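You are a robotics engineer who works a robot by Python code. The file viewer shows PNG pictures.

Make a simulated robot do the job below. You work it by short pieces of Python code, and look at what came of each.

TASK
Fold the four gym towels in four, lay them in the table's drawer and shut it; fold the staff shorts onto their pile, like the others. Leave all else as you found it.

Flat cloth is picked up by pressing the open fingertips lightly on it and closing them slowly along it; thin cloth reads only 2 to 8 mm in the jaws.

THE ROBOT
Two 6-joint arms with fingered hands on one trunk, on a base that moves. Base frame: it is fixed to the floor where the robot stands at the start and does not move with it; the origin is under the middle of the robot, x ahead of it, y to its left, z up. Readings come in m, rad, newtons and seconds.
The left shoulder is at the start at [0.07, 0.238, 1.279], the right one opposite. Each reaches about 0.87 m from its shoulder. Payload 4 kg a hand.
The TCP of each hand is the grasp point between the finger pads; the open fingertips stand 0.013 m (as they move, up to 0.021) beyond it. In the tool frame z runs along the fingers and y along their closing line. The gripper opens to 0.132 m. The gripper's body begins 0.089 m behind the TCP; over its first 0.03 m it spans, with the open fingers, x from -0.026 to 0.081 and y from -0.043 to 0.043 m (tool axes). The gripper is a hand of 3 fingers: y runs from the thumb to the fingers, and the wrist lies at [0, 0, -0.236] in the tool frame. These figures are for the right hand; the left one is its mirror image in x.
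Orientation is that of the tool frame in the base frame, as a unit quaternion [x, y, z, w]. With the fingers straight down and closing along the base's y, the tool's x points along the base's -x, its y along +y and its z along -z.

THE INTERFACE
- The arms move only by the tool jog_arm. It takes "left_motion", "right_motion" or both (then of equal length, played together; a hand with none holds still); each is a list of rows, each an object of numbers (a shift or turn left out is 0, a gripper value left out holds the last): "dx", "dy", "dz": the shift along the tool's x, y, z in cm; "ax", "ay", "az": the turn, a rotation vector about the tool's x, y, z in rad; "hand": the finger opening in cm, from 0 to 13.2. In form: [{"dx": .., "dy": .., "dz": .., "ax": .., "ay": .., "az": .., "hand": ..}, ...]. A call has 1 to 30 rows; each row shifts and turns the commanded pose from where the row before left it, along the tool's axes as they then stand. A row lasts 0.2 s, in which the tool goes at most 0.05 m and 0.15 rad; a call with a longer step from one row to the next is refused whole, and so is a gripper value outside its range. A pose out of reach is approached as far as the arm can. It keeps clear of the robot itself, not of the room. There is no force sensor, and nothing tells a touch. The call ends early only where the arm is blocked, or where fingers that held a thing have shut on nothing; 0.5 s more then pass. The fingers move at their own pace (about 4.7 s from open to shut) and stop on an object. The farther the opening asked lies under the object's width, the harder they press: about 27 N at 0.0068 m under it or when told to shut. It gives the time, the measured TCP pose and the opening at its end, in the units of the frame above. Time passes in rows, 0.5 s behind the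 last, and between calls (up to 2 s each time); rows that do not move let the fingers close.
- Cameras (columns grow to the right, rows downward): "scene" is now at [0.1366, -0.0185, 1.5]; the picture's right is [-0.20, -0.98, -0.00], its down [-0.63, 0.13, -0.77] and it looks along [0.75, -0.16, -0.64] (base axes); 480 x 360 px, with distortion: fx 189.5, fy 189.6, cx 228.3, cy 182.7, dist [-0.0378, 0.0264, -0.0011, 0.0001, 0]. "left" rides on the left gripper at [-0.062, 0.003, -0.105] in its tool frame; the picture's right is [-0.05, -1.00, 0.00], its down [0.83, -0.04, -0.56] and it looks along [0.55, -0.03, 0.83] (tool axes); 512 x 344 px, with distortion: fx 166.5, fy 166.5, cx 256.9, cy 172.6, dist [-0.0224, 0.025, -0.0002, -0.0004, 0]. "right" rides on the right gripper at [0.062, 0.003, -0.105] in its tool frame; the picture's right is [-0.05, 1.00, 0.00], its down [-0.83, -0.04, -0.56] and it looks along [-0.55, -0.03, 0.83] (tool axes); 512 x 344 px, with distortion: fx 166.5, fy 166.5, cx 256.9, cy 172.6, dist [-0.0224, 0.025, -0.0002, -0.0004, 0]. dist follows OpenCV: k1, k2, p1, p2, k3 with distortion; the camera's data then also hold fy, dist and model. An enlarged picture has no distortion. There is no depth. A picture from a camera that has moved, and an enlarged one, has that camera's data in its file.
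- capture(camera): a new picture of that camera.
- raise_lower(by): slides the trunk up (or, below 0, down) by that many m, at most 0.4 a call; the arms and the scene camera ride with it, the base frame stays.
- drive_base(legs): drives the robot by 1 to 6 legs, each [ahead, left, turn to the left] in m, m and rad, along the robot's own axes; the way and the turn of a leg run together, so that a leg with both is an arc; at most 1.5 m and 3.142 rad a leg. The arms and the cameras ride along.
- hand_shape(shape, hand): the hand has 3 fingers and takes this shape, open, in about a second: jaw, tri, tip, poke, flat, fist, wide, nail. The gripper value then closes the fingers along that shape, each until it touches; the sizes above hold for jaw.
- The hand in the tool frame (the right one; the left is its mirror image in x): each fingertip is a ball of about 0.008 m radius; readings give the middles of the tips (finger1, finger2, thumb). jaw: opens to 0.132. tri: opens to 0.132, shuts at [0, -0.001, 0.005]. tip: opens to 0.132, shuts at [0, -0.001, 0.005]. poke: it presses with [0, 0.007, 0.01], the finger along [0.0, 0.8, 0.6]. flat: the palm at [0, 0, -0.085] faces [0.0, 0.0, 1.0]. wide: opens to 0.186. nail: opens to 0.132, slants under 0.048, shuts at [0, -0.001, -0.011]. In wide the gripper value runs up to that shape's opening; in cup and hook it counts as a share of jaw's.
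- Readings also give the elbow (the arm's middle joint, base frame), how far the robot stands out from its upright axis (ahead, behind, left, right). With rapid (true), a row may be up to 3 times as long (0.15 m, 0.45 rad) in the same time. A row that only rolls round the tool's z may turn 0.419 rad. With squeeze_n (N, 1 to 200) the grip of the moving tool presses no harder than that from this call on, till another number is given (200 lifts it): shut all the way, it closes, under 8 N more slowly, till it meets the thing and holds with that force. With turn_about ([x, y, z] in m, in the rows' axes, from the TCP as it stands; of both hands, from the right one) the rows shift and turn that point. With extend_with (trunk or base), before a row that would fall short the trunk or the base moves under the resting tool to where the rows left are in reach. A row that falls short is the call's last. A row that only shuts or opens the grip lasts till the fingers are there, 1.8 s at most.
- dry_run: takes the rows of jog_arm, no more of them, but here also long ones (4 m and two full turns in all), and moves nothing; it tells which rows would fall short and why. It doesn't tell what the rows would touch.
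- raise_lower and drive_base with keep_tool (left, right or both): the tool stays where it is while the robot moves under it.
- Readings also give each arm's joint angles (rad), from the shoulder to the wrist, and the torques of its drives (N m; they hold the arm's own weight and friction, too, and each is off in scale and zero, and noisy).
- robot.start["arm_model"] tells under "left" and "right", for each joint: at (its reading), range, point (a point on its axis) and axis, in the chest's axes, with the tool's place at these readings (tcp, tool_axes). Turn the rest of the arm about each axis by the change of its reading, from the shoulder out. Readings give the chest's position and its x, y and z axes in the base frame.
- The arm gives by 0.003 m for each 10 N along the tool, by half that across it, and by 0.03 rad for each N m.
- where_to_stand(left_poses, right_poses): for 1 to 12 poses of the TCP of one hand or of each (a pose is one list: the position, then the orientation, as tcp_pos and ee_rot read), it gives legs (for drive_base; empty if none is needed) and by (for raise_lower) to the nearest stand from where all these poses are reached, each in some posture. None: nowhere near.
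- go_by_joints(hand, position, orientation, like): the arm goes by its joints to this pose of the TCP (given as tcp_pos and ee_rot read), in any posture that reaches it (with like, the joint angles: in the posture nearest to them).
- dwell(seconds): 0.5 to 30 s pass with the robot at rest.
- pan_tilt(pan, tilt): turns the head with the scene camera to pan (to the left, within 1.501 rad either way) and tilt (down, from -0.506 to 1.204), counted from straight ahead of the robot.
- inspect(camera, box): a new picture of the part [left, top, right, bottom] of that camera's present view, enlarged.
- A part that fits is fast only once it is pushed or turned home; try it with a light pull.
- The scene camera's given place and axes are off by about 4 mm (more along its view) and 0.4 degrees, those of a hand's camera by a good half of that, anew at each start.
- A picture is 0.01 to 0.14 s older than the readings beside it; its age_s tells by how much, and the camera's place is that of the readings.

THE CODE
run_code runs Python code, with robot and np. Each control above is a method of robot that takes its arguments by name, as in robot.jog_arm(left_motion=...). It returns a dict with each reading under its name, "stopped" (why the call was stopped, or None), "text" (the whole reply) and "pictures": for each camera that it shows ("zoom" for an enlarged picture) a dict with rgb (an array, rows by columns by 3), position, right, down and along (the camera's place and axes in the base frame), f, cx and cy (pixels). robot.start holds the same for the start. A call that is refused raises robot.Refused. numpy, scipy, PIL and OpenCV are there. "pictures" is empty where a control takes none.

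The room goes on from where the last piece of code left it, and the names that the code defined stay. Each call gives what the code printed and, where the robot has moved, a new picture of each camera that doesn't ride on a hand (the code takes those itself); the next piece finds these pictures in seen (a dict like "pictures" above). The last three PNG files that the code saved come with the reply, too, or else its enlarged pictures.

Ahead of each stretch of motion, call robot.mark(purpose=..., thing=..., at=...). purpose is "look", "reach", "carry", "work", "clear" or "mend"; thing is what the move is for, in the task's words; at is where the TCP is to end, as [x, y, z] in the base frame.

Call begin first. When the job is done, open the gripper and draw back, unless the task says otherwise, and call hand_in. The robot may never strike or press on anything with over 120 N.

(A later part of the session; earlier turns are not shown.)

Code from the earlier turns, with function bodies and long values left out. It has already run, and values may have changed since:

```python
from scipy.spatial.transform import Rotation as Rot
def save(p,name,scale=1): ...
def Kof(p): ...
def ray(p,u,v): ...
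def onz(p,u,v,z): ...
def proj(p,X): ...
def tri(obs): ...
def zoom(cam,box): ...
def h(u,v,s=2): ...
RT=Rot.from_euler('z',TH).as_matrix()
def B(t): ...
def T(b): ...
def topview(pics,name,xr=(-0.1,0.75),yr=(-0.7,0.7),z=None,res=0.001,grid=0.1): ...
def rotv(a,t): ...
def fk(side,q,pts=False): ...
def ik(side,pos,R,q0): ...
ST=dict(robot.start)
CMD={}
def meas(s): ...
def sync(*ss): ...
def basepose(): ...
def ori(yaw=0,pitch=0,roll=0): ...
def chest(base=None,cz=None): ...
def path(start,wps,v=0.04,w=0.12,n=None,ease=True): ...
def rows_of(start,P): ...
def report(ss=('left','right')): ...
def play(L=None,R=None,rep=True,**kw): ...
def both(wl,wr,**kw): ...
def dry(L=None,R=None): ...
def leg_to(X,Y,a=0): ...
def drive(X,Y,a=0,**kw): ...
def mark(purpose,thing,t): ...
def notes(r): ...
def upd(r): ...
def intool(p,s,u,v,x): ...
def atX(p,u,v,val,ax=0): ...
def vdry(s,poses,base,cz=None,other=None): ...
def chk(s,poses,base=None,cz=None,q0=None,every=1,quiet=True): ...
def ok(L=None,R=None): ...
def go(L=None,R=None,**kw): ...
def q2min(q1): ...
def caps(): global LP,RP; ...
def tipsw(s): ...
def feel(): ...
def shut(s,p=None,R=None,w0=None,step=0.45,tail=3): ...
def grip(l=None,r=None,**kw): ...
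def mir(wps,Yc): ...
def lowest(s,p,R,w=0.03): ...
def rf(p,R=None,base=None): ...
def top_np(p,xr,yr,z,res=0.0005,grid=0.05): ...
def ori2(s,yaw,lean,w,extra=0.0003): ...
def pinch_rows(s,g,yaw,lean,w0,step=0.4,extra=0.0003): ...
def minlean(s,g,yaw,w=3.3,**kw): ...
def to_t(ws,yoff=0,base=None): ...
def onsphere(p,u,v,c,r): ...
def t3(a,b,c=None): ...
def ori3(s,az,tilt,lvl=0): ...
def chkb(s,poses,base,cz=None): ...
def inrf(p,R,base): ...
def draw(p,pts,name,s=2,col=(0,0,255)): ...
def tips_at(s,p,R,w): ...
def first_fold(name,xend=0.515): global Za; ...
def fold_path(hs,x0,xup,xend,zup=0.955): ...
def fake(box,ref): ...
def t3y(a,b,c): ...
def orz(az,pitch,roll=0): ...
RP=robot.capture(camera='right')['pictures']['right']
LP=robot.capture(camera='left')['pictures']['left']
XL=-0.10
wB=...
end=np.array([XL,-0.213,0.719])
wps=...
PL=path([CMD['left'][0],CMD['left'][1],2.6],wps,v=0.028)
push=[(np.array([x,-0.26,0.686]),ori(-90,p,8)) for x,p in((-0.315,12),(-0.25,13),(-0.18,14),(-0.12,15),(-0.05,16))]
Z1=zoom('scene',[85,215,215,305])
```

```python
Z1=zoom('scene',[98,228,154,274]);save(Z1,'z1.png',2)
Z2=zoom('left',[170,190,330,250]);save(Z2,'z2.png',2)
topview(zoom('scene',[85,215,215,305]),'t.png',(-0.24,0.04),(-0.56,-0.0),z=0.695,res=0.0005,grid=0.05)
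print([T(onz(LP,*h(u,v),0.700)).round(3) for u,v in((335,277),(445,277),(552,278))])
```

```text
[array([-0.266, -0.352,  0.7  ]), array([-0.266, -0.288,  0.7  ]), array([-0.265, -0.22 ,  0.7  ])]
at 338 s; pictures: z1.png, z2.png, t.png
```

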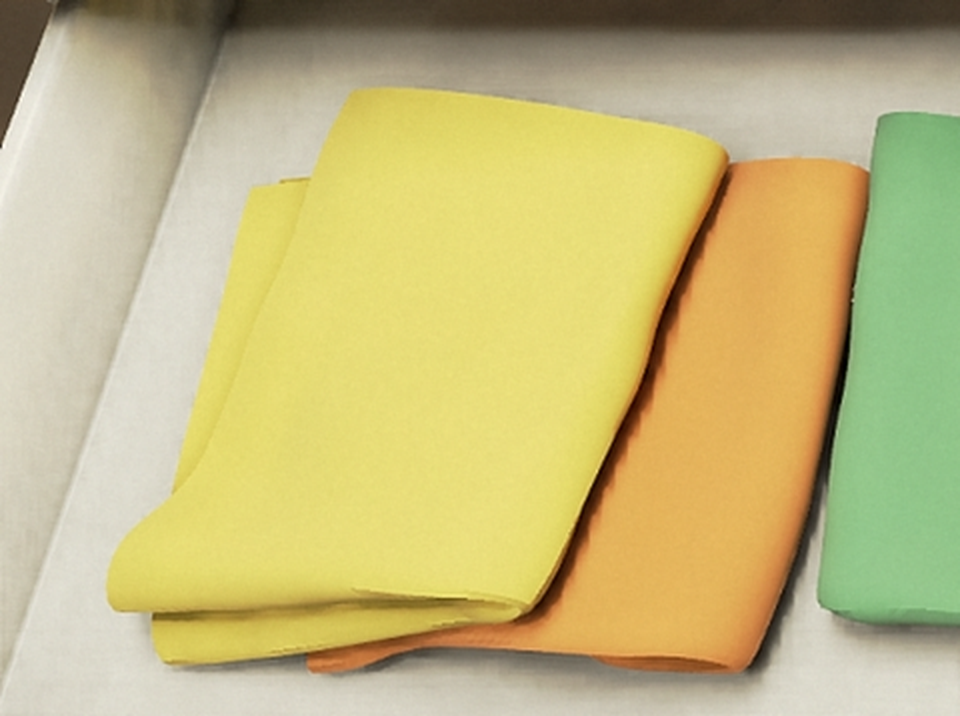

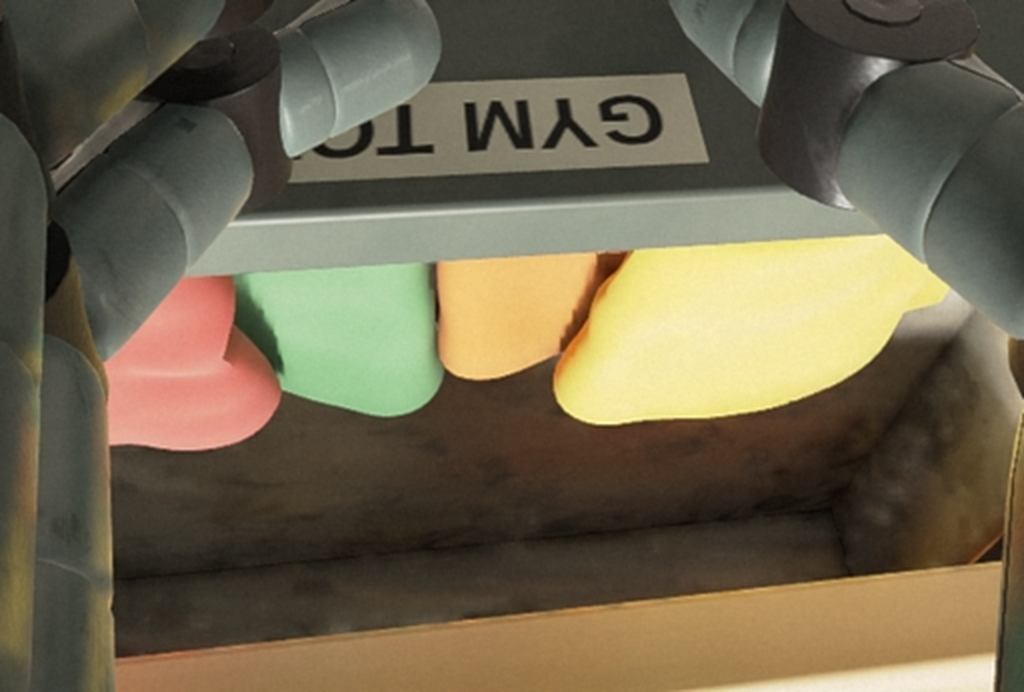

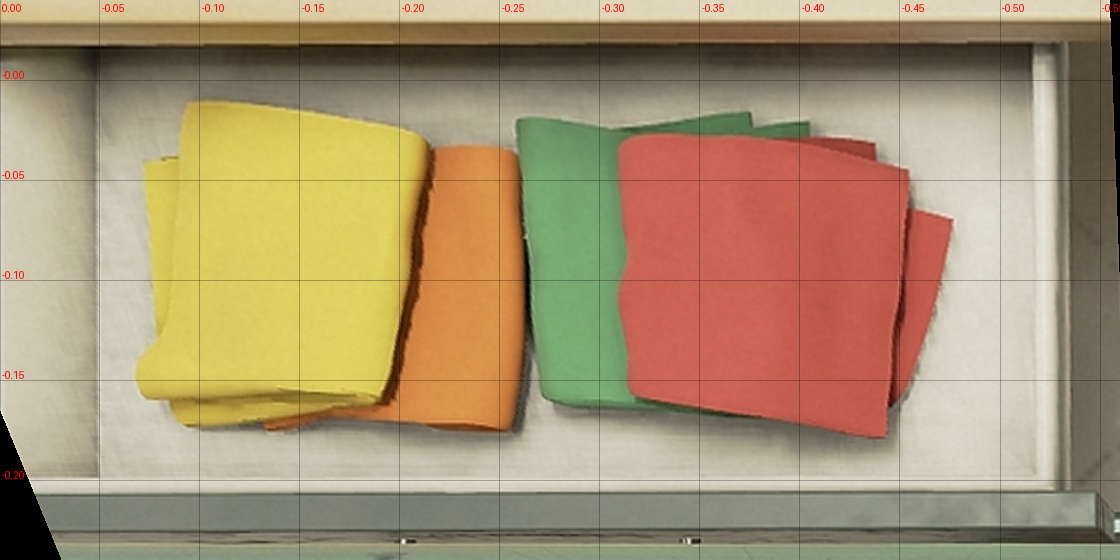

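```python
mark('reach','drawer',[-0.30,-0.26,0.686])
P1=path(CMD['left'],[([-0.311,-0.26,0.735],ori(-90,12,4)),([-0.308,-0.26,0.692],ori(-90,12,2)),([-0.292,-0.26,0.685],ori(-90,12,1))],v=0.024)
go(P1)
mark('work','drawer',[-0.068,-0.26,0.685])
P2=path(CMD['left'],[([-0.068,-0.26,0.685],ori(-90,15,1))],v=0.016)
print(len(P2),chk('left',P2))
go(P2)
caps();feel()
print([T(onz(LP,*h(u,v),0.700)).round(3) for u,v in((512,300),)])
```

```text
left pos [-0.2921 -0.259   0.6841] err mm [-0.1  1.  -0.9] rot [-0.002 -0.003  0.001] w 0.0255 q [-0.85  0.37  1.64  0.3  -0.57 -1.49]
base [-0.4098 -0.6219  0.0025] chest z 1.3787 t 340.5
17 err 0.000 lim 0.31 body 0.46 step 0.04
left pos [-0.0742 -0.2591  0.6829] err mm [-6.2  0.9 -2.1] rot [-0.003  0.004 -0.016] w 0.0253 q [-0.3   0.3   1.4   0.33 -0.85 -1.64]
base [-0.4098 -0.6219  0.0025] chest z 1.3787 t 344.4
left tips [[-0.0119, 0.021, 0.0059], [0.0118, 0.0207, 0.0054], [-0.0006, -0.0217, 0.004]] tq [8.89, 3.59, 0.2, 8.52, 0.61, 2.08, 0.28] tipz [0.6739 0.6804 0.6792]
right tips [[0.0123, 0.0206, 0.0042], [-0.0128, 0.0206, 0.0048], [0.0003, -0.0219, 0.0039]] tq [3.45, -0.57, -0.41, 6.22, 0.31, 0.57, 0.01] tipz [0.8967 0.8903 0.8696]
[array([-0.102, -0.26 ,  0.7  ])]
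at 344 s; pictures: scene, l.png, r.png
```

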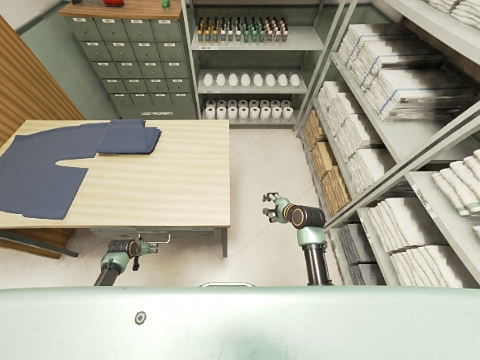

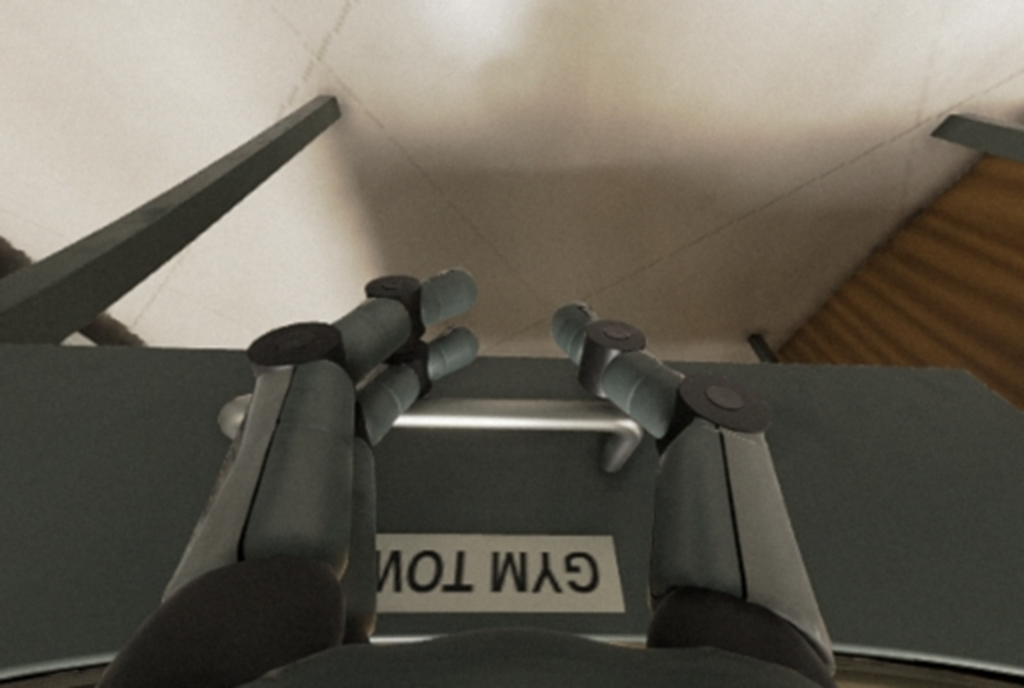

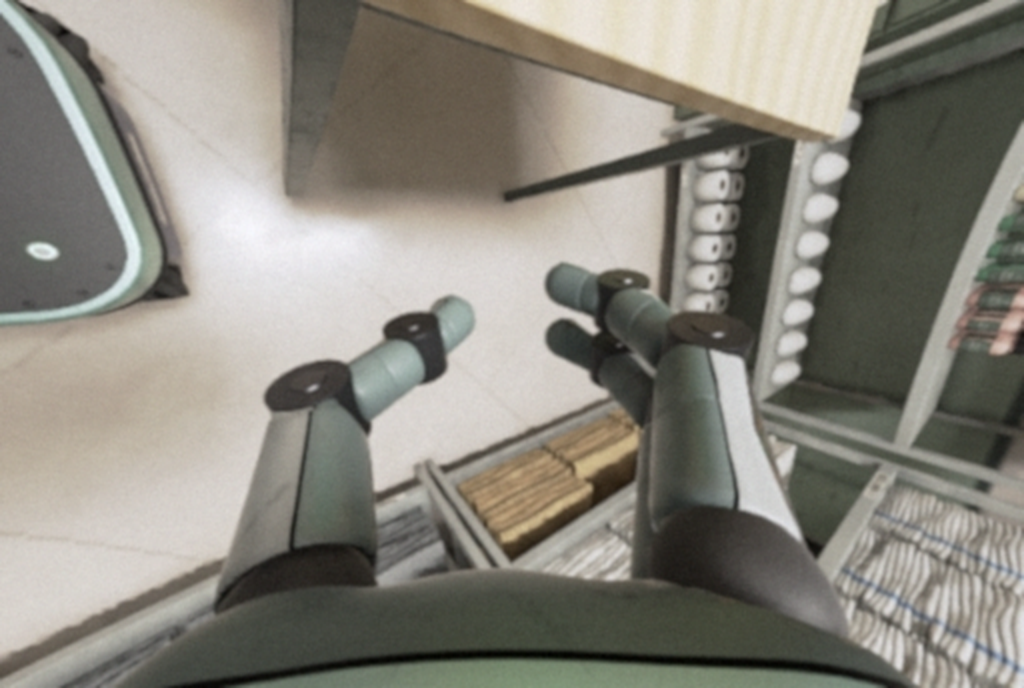

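```python
Z1=zoom('scene',[120,215,230,265]);save(Z1,'z1.png',2)
print([T(onz(LP,*h(u,v),0.700)).round(4) for u,v in((450,413),(550,415))])
print(T(onz(LP,*h(617,468),0.700)).round(4))
draw(Z1,[B([x,y,0.70]) for x in(-0.031,) for y in(-0.30,-0.35)],'z2.png')
```

```text
[array([-0.0418, -0.2834,  0.7   ]), array([-0.0419, -0.2429,  0.7   ])]
[ 0.0125 -0.2003  0.7   ]
at 344 s; pictures: z1.png, z2.png
```

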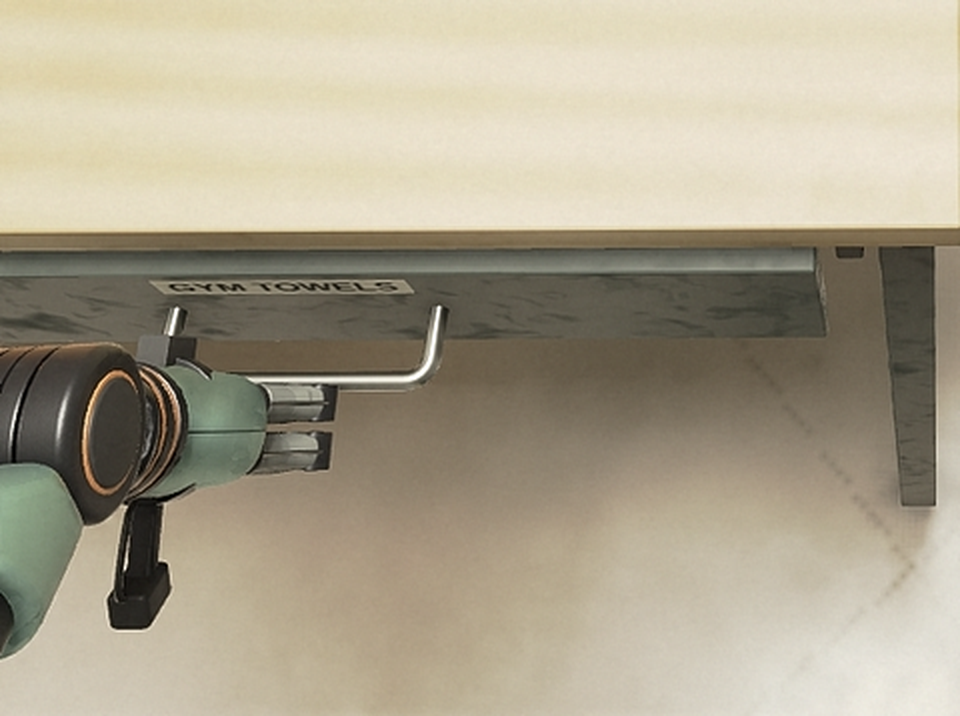

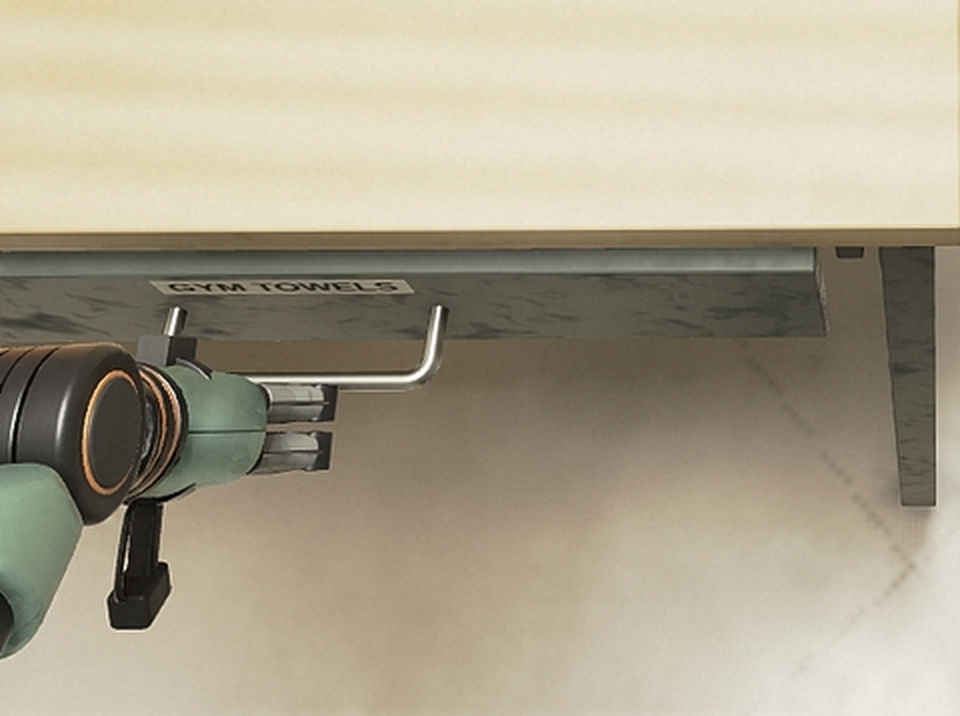

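```python
print(T(onz(Z1,*h(340,380),0.700)).round(4))
mark('work','drawer',[-0.046,-0.26,0.685])
go(path(CMD['left'],[([-0.046,-0.26,0.685],ori(-90,15,1))],n=5))
feel()
Z1=zoom('scene',[120,215,230,265]);save(Z1,'z1.png',2)
```

```text
[-0.0547 -0.2992  0.7   ]
left pos [-0.055  -0.2583  0.6823] err mm [-9.   1.7 -2.7] rot [-0.001  0.001 -0.016] w 0.0267 q [-0.24  0.29  1.35  0.32 -0.86 -1.65]
base [-0.4099 -0.6219  0.0025] chest z 1.3787 t 345.9
left tips [[-0.0119, 0.021, 0.0059], [0.0125, 0.0208, 0.0045], [-0.0006, -0.0217, 0.004]] tq [10.96, 3.3, 0.17, 10.37, 0.72, 2.68, 0.48] tipz [0.6732 0.6808 0.6786]
right tips [[0.0123, 0.0206, 0.0042], [-0.0128, 0.0206, 0.0048], [0.0003, -0.0219, 0.0039]] tq [3.53, -0.85, -0.23, 5.99, 0.33, 0.61, 0.02] tipz [0.8971 0.8907 0.8698]
at 346 s; pictures: scene, z1.png
```

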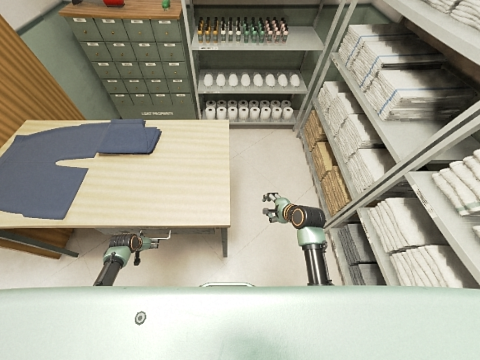

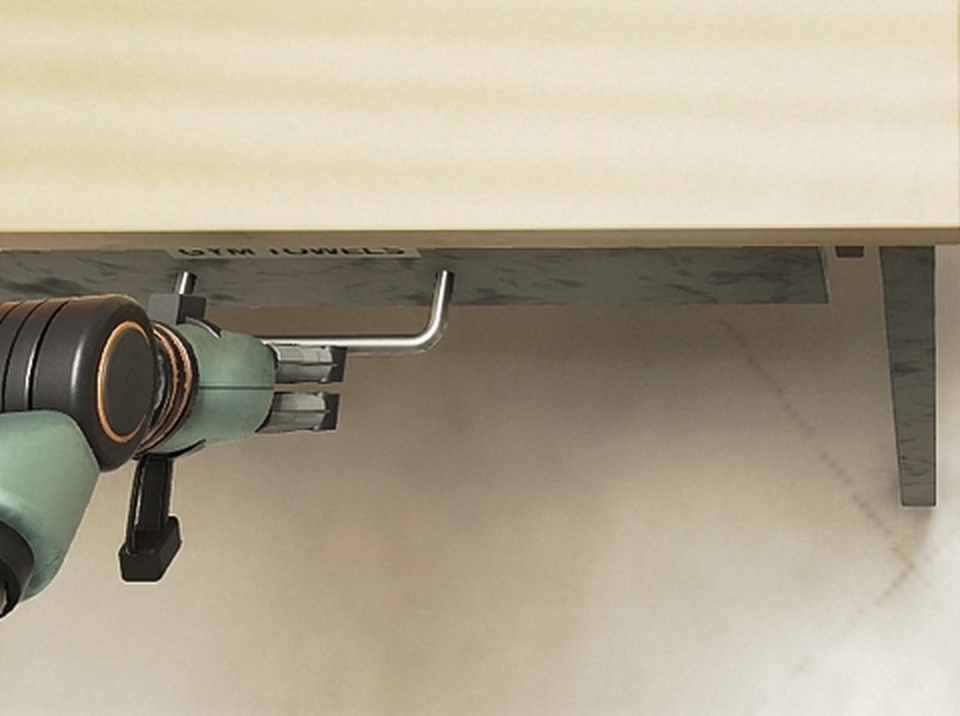

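```python
print(T(onz(Z1,*h(380,343),0.700)).round(4))
go(path(CMD['left'],[([-0.037,-0.26,0.685],ori(-90,15,1))],n=3))
feel()
Z2=zoom('scene',[120,215,230,265]);save(Z2,'z2.png',2)
```

```text
[-0.0357 -0.3166  0.7   ]
left pos [-0.0537 -0.2586  0.6815] err mm [-16.7   1.4  -3.5] rot [-0.004  0.004 -0.029] w 0.0255 q [-0.23  0.29  1.34  0.33 -0.86 -1.67]
base [-0.41   -0.6219  0.0025] chest z 1.3787 t 346.8
left tips [[-0.0119, 0.021, 0.0059], [0.0122, 0.0222, 0.006], [-0.0006, -0.0217, 0.004]] tq [17.86, 4.62, 0.04, 14.42, 1.18, 4.58, 0.77] tipz [0.6725 0.6785 0.6778]
right tips [[0.0123, 0.0206, 0.0042], [-0.0128, 0.0206, 0.0048], [0.0003, -0.0219, 0.0039]] tq [3.42, -0.7, -0.24, 5.98, 0.3, 0.58, 0.05] tipz [0.8977 0.8913 0.8704]
at 347 s; pictures: scene, z2.png
```

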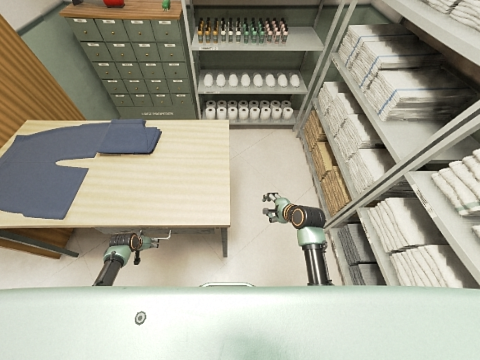

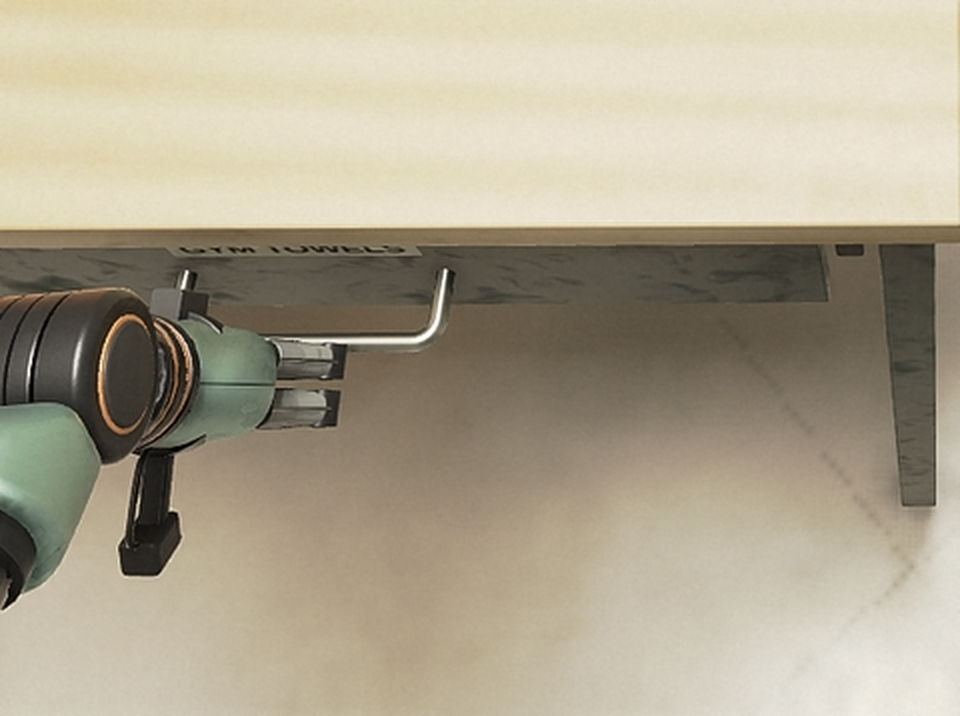

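```python
Z1=zoom('scene',[0,115,170,230]);save(Z1,'z1.png',2)
Z2=zoom('scene',[45,160,105,225]);save(Z2,'z2.png',2)
Z3=zoom('scene',[92,112,168,162]);save(Z3,'z3.png',2)
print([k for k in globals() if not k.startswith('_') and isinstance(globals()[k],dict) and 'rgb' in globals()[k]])
```

```text
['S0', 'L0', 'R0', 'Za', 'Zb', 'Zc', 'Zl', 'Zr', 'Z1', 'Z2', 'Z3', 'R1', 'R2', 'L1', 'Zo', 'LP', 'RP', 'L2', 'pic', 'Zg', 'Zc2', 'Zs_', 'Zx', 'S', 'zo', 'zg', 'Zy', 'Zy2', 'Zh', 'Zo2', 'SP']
at 347 s; pictures: z1.png, z2.png, z3.png
```

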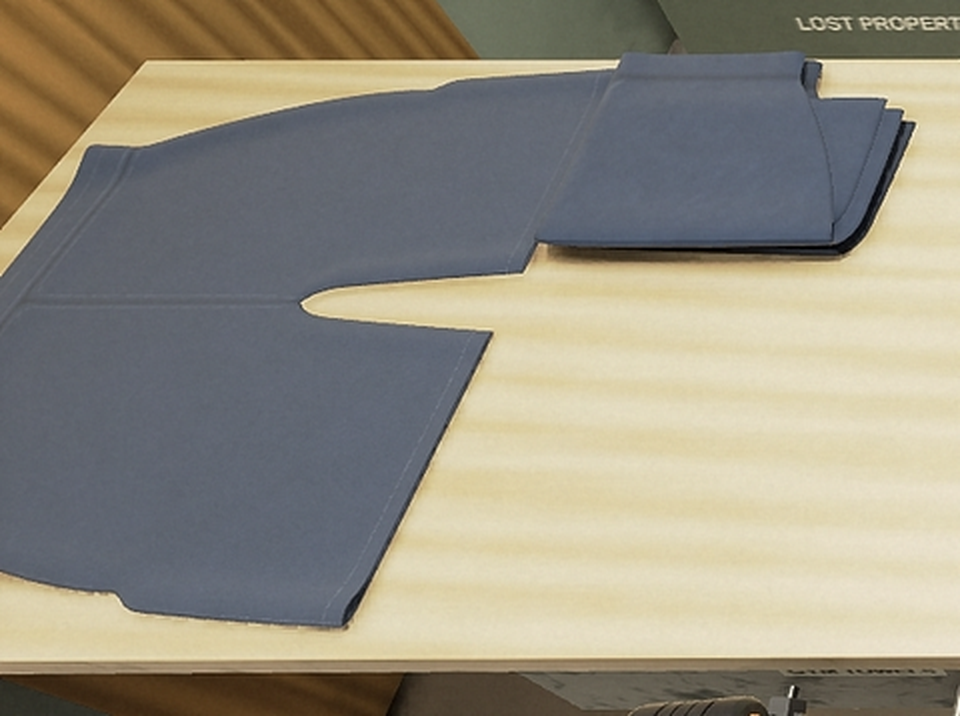

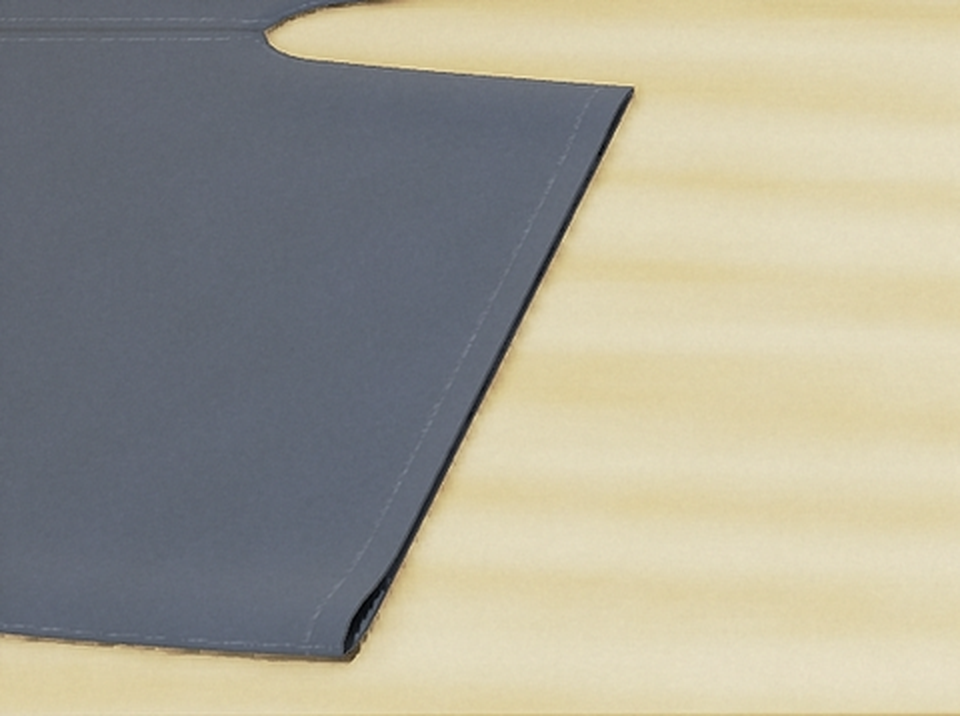

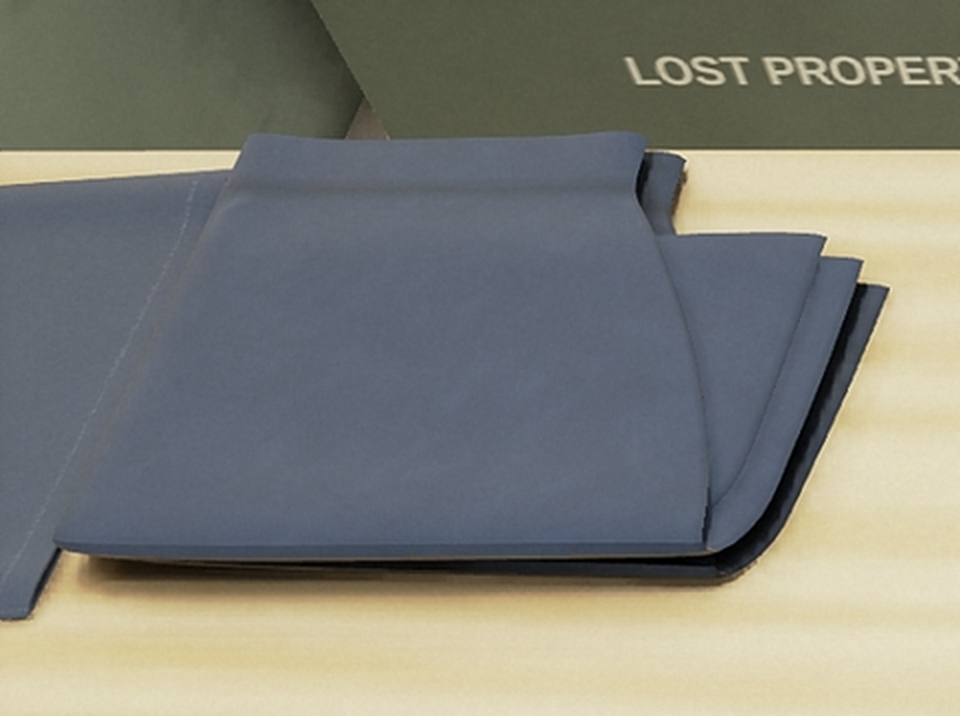

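```python
def fakeL(p,R):
    d=dict(LP);Rb=RT@R
    d['position']=B(np.array(p)+R@np.array([-0.062,0.003,-0.105]))
    d['right']=Rb@np.array([-0.05,-1.0,0]);d['down']=Rb@np.array([0.83,-0.04,-0.56]);d['along']=Rb@np.array([0.55,-0.03,0.83]);return d
A=fakeL([-0.0999,0.0211,0.889],ori(-90,2,28));Bq=fakeL([-0.0999,-0.1887,0.7517],ori(-90,2,39));Cq=fakeL([-0.0993,-0.2132,0.7184],ori(-90,2,42))
x=tri([(A,*h(895,358)),(Bq,*h(925,320)),(Cq,*h(918,313))]);print(x)
for P_,uv in((A,(895,358)),(A,(1020,418)),(Bq,(925,320)),(Bq,(1020,350))):
    print(atX(P_,*h(*uv),0.72,1),atX(P_,*h(*uv),0.68,1))
topview(Z1,'t.png',(-0.05,0.72),(-0.3,0.7),z=0.803,res=0.001,grid=0.05)
print({k:v for k,v in ST.items() if 'stand' in k or 'elbow' in k})
```

```text
(array([1.0053, 0.5684, 0.9017]), [0.0028, 0.002, 0.0015])
[0.1177 0.72   0.8977] [0.1026 0.68   0.902 ]
[0.1319 0.72   1.0154] [0.1161 0.68   1.0134]
[0.1092 0.72   0.9038] [0.098  0.68   0.9007]
[0.1176 0.72   1.0059] [0.106  0.68   0.9987]
{'left_elbow': [0.294, -0.233, 1.074], 'right_elbow': [0.126, -0.766, 1.063], 'stands out': [0.49, 0.26, 0.43, 0.29]}
at 347 s; pictures: t.png
```

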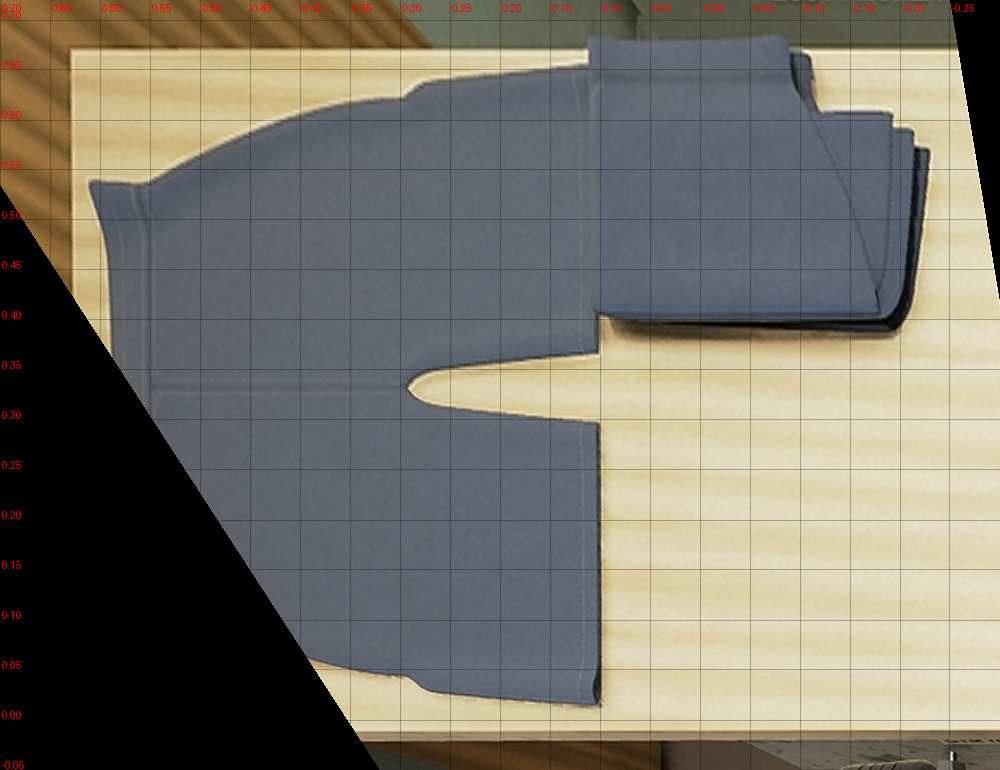

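```python
print(T(x[0]))
wl=[([-0.085,-0.26,0.69],ori(-90,15,1),2.6),([-0.10,-0.29,0.79],ori(-75,14,0),2.8),([-0.03,-0.35,0.885],ori(-35,14,-2),3.1),([0.07,-0.40,0.895],ori(0,12,-3),3.3)]
wr=[([0.02,-0.815,0.89],ori(0,12,5),3.3)]
PL,PR=both(wl,wr,v=0.035,w=0.13)
print(len(PL),chk('left',PL),chk('right',PR))
mark('clear','drawer',PL[-1][0])
go(PL,PR)
Z2=zoom('scene',[120,215,230,265]);save(Z2,'z2.png',2)
print(ST['stands out'])
```

```text
[0.0962 0.6698 0.9017]
18 err 0.000 lim 0.35 body 0.14 step 0.18 err 0.000 lim 0.31 body 0.07 step 0.04
left pos [ 0.0696 -0.4003  0.8948] err mm [-0.4 -0.3 -0.2] rot [-0.     0.002 -0.004] w 0.0302 q [ 0.06 -0.02  1.81  0.04 -1.66  0.  ]
right pos [ 0.0195 -0.8144  0.8902] err mm [-0.5  0.6  0.2] rot [-0.003 -0.001 -0.004] w 0.0312 q [-0.09 -0.1   1.96 -0.01 -1.66 -0.03]
base [-0.4098 -0.6219  0.0025] chest z 1.3787 t 350.9
[0.53, 0.26, 0.29, 0.3]
at 351 s; pictures: scene, z2.png
```

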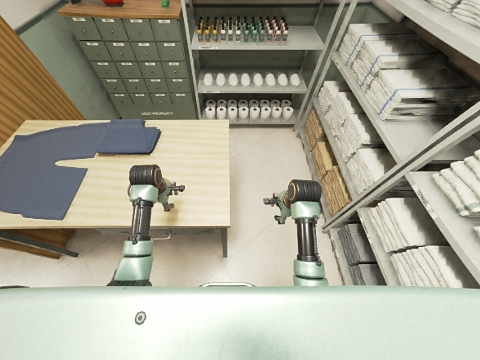

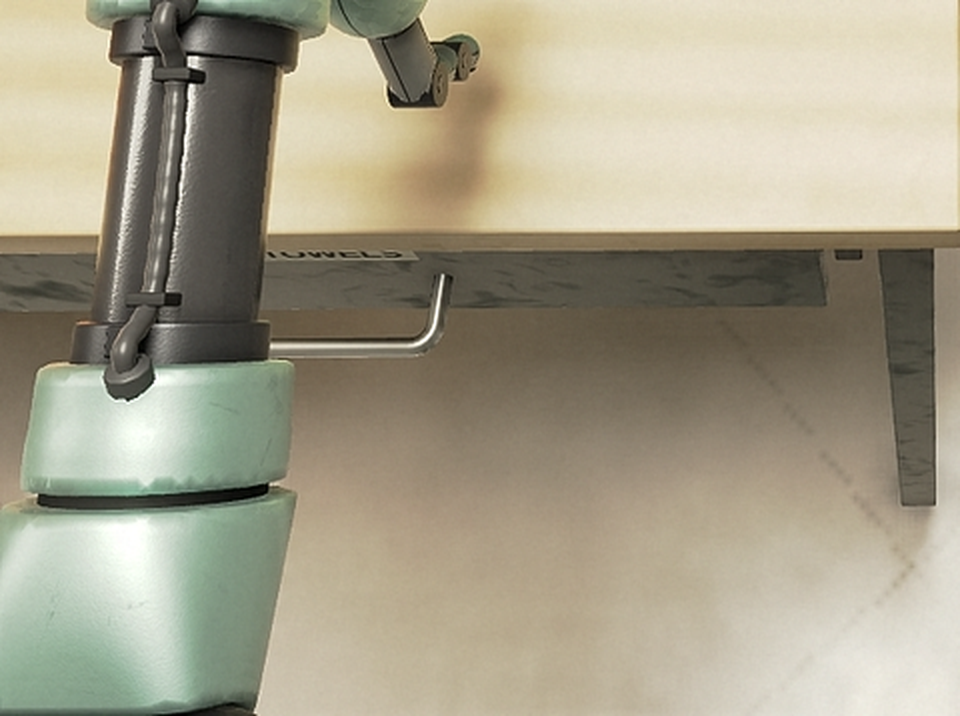

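```python
mark('reach','staff shorts',[0.07,0.52,0.895])
drive(-0.41,0.30,0)
caps()
SP=robot.capture(camera='scene')['pictures']['scene'];save(SP,'s.png',2)
report()
```

```text
base [-0.4088  0.2998 -0.0075]
left pos [0.077  0.5175 0.8951] err mm [0. 0. 0.] rot [0. 0. 0.] w 0.0302 q [ 0.06 -0.02  1.81  0.04 -1.66  0.  ]
right pos [0.025  0.1031 0.89  ] err mm [0. 0. 0.] rot [0. 0. 0.] w 0.0312 q [-0.09 -0.1   1.96 -0.01 -1.66 -0.03]
base [-0.4088  0.2998 -0.0075] chest z 1.3787 t 355.8
at 356 s; pictures: scene, l.png, r.png, s.png
```

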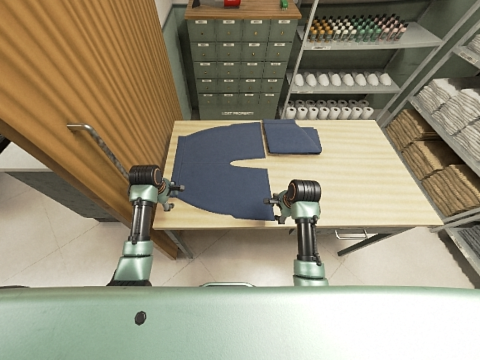

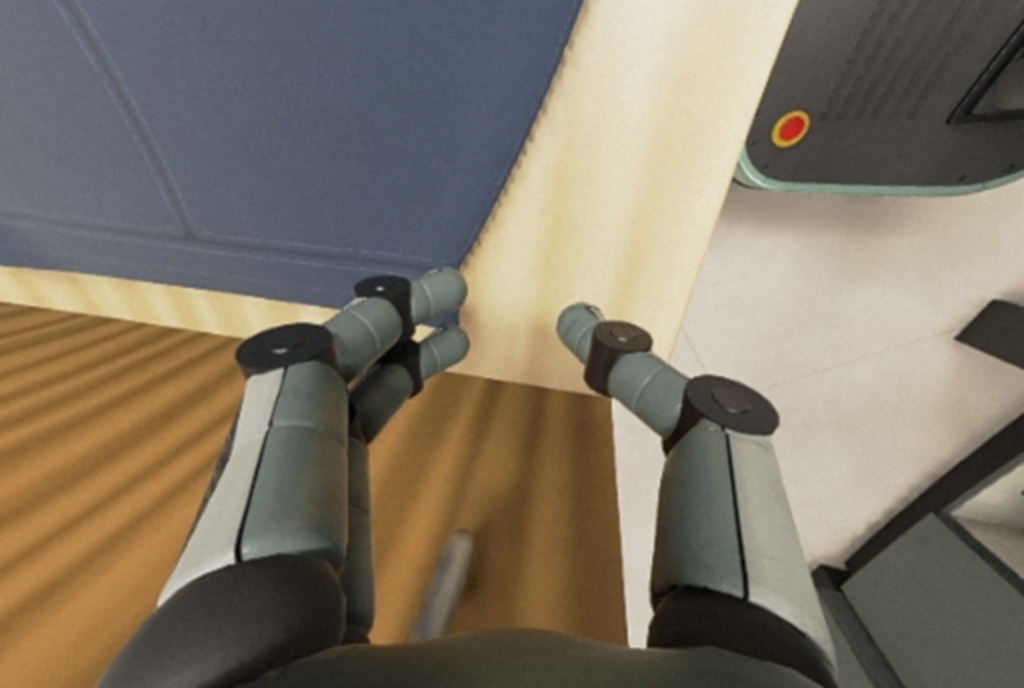

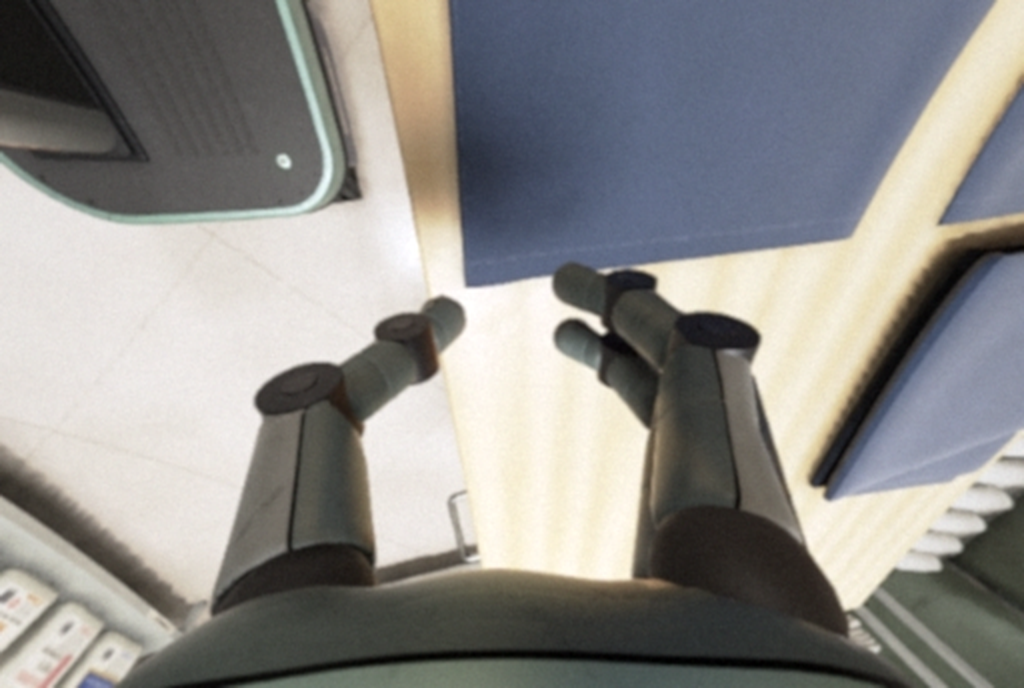

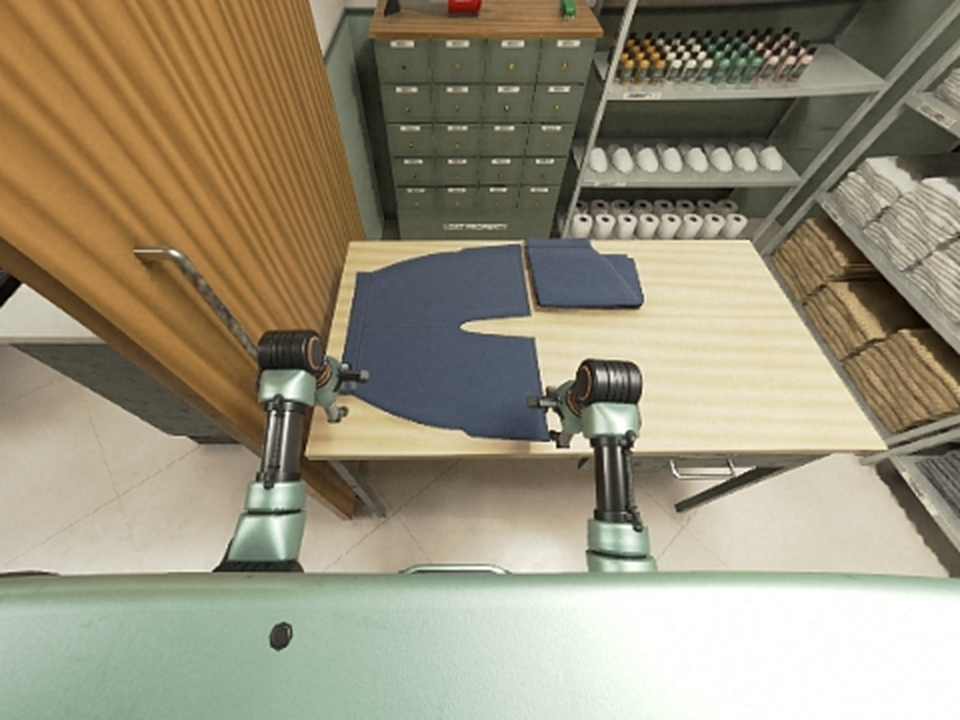

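```python
Zs=zoom('scene',[160,110,330,235]);
topview(Zs,'t.png',(-0.05,0.72),(-0.3,0.7),z=0.803,res=0.0008,grid=0.05)
Zp=zoom('scene',[250,110,330,170]);save(Zp,'z1.png',2)
Zb=zoom('scene',[55,110,175,200]);save(Zb,'z2.png',2)
for uv in((137,254),(175,255),(255,350)): print(uv,atX(SP,*h(*uv),0.10,0))
for uv in((465,535),(425,635)): print(uv,atX(LP,*h(*uv),0.10,0))
```

```text
(137, 254) [0.1    0.7062 1.2499]
(175, 255) [0.1    0.6589 1.2481]
(255, 350) [0.1    0.6513 1.0356]
(465, 535) [0.1    0.6582 0.8969]
(425, 635) [0.1    0.6461 0.9486]
at 356 s; pictures: t.png, z1.png, z2.png
```

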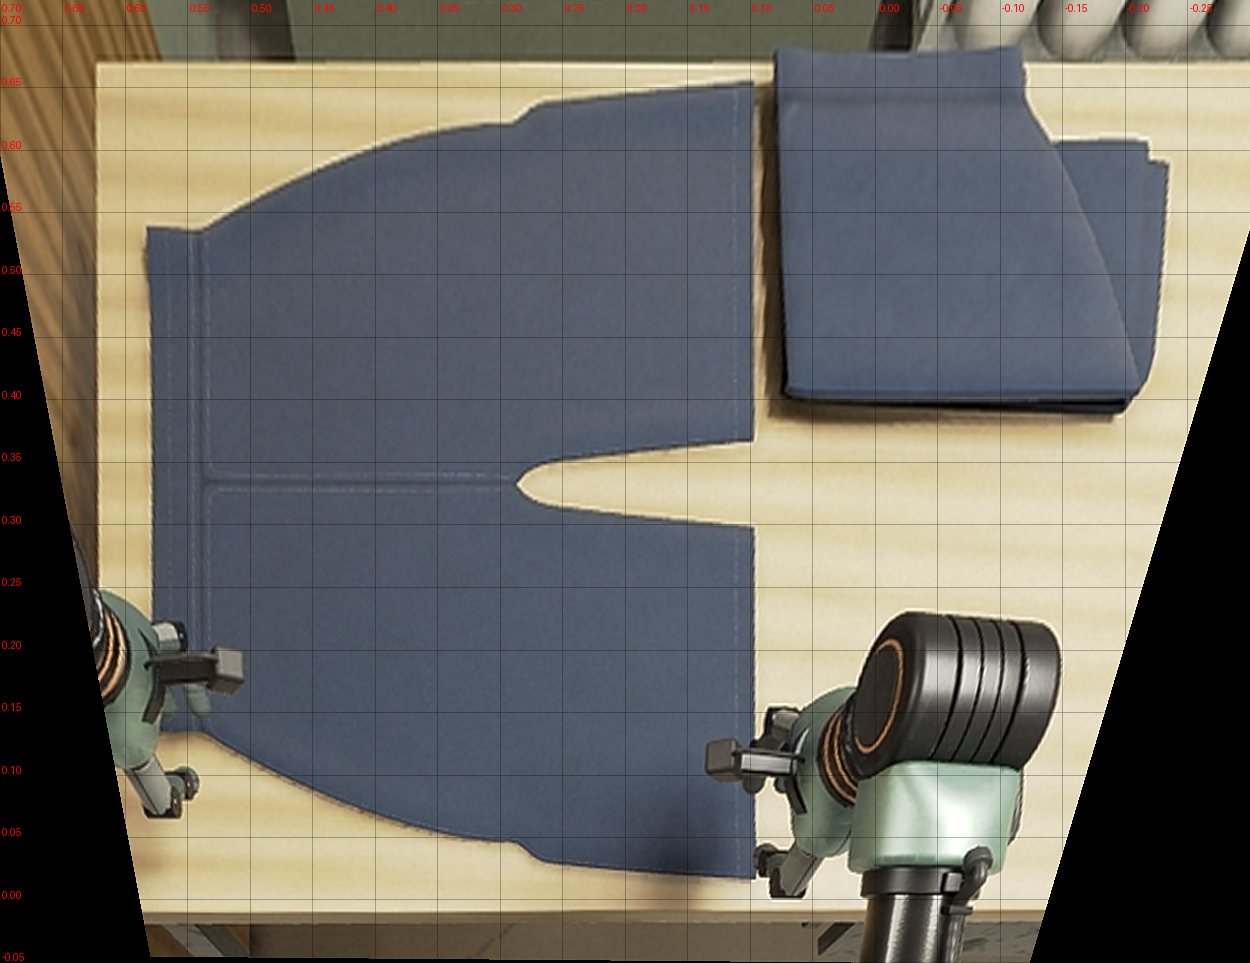

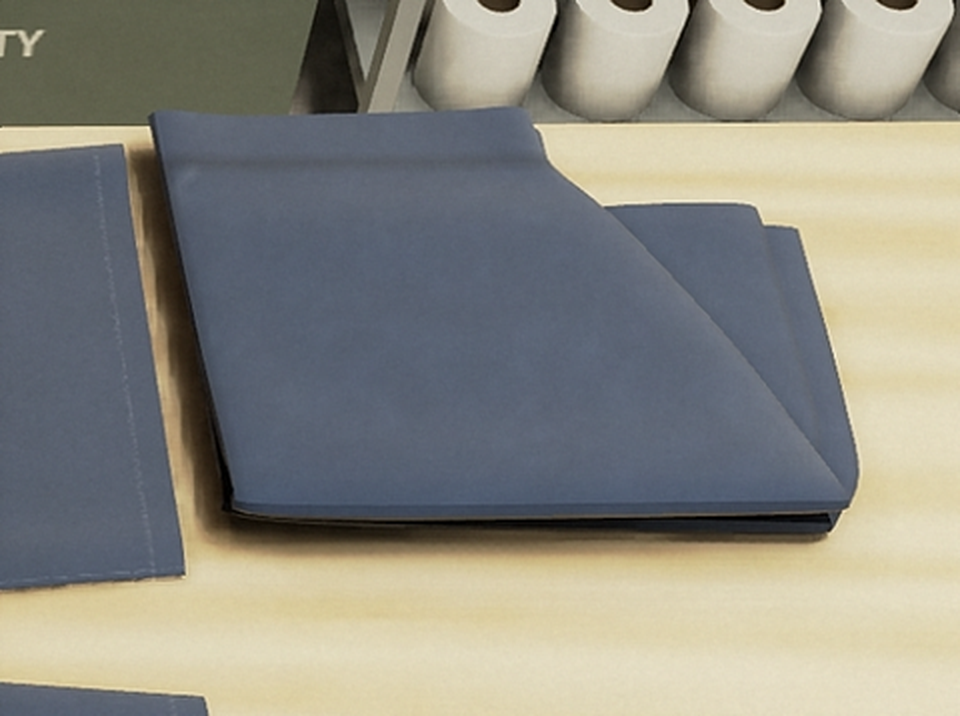

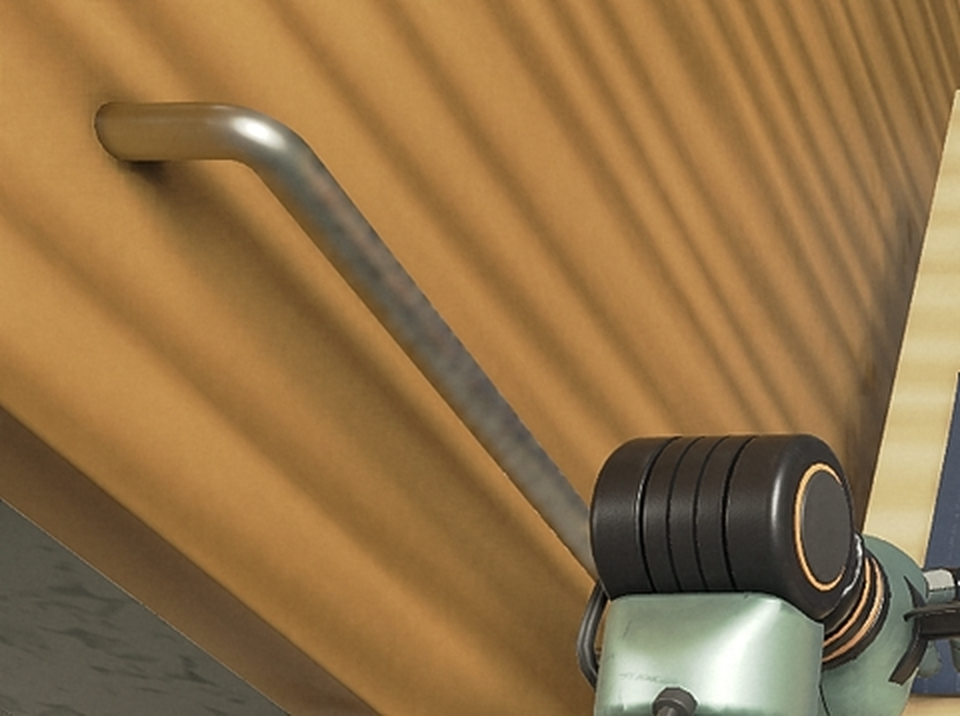

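```python
PILE={}
for n,a,b in(('waist L',(247,133),(150,112)),('waist R',(645,133),(527,108)),('fold L',(55,540),(232,505)),('fold R',(707,543),(848,500)),('hem R top',(825,236),(757,205)),('hem R 2',(863,259),(798,227)),('fold R low',(725,575),(830,528))):
    X_,e=tri([(Z3,*h(*a)),(Zp,*h(*b))]);PILE[n]=T(X_);print(n,T(X_).round(3),e)
Zp0,Z30=Zp,Z3
topview([LP],'t1.png',(0.0,0.3),(0.4,0.66),z=0.807,res=0.0004,grid=0.02)
topview([RP],'t2.png',(-0.03,0.2),(0.04,0.3),z=0.802,res=0.0004,grid=0.02)
def colclear(b):
    Rz=Rot.from_euler('z',b[2]).as_matrix()[:2,:2]
    pts=[Rz@np.array(p)+b[:2] for p in((-0.07,0.11),(-0.07,-0.11),(-0.26,-0.11),(-0.26,0.11))]
    return min(((-0.04 if -0.38<p[1]<-0.19 else -0.008)-p[0]) for p in pts)
def stand2(pl,pr,th,czs=(1.3787,1.30),quiet=False):
    res=[];mid=(np.array(pl)+np.array(pr))/2
    for cz in czs:
      for tb in np.radians((45,50,55,60,65)):
        for d in(0.52,0.55,0.58,0.61):
          for off in(-0.06,-0.03,0,0.03):
            b=np.r_[mid[:2]-d*np.array([np.cos(tb),np.sin(tb)])-off*np.array([-np.sin(tb),np.cos(tb)]),tb]
            cc=colclear(b)
            if cc<0.03: continue
            ls=[]
            for s,p in(('left',pl),('right',pr)):
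                best=None
                for L in(0,5,10,15,20):
                    t=chkb(s,[(np.array(p),ori2(s,th,L,4.5))],b,cz).split()
                    if float(t[1])<0.001 and float(t[5])>=0.02 and float(t[3])>0.1: best=L;break
                ls.append(best)
            if None not in ls: res.append((max(ls),sum(ls),-round(cc,3),cz,b.round(3),ls))
    res.sort(key=lambda r:r[:3]);return res
for r_ in stand2([0.065,0.34,0.818],[0.285,0.34,0.818],90)[:12]: print(r_)
```

```text
waist L [0.648 0.087 0.83 ] [0.0008, 0.0008]
waist R [ 0.65  -0.105  0.828] [0.0003, 0.0003]
fold L [0.384 0.079 0.831] [0.0008, 0.0008]
fold R [ 0.386 -0.195  0.828] [0.0002, 0.0002]
hem R top [ 0.581 -0.205  0.825] [0.0, 0.0]
hem R 2 [ 0.57  -0.224  0.821] [0.0, 0.0]
fold R low [ 0.386 -0.195  0.808] [0.0008, 0.0008]
at 356 s; pictures: t1.png, t2.png
```

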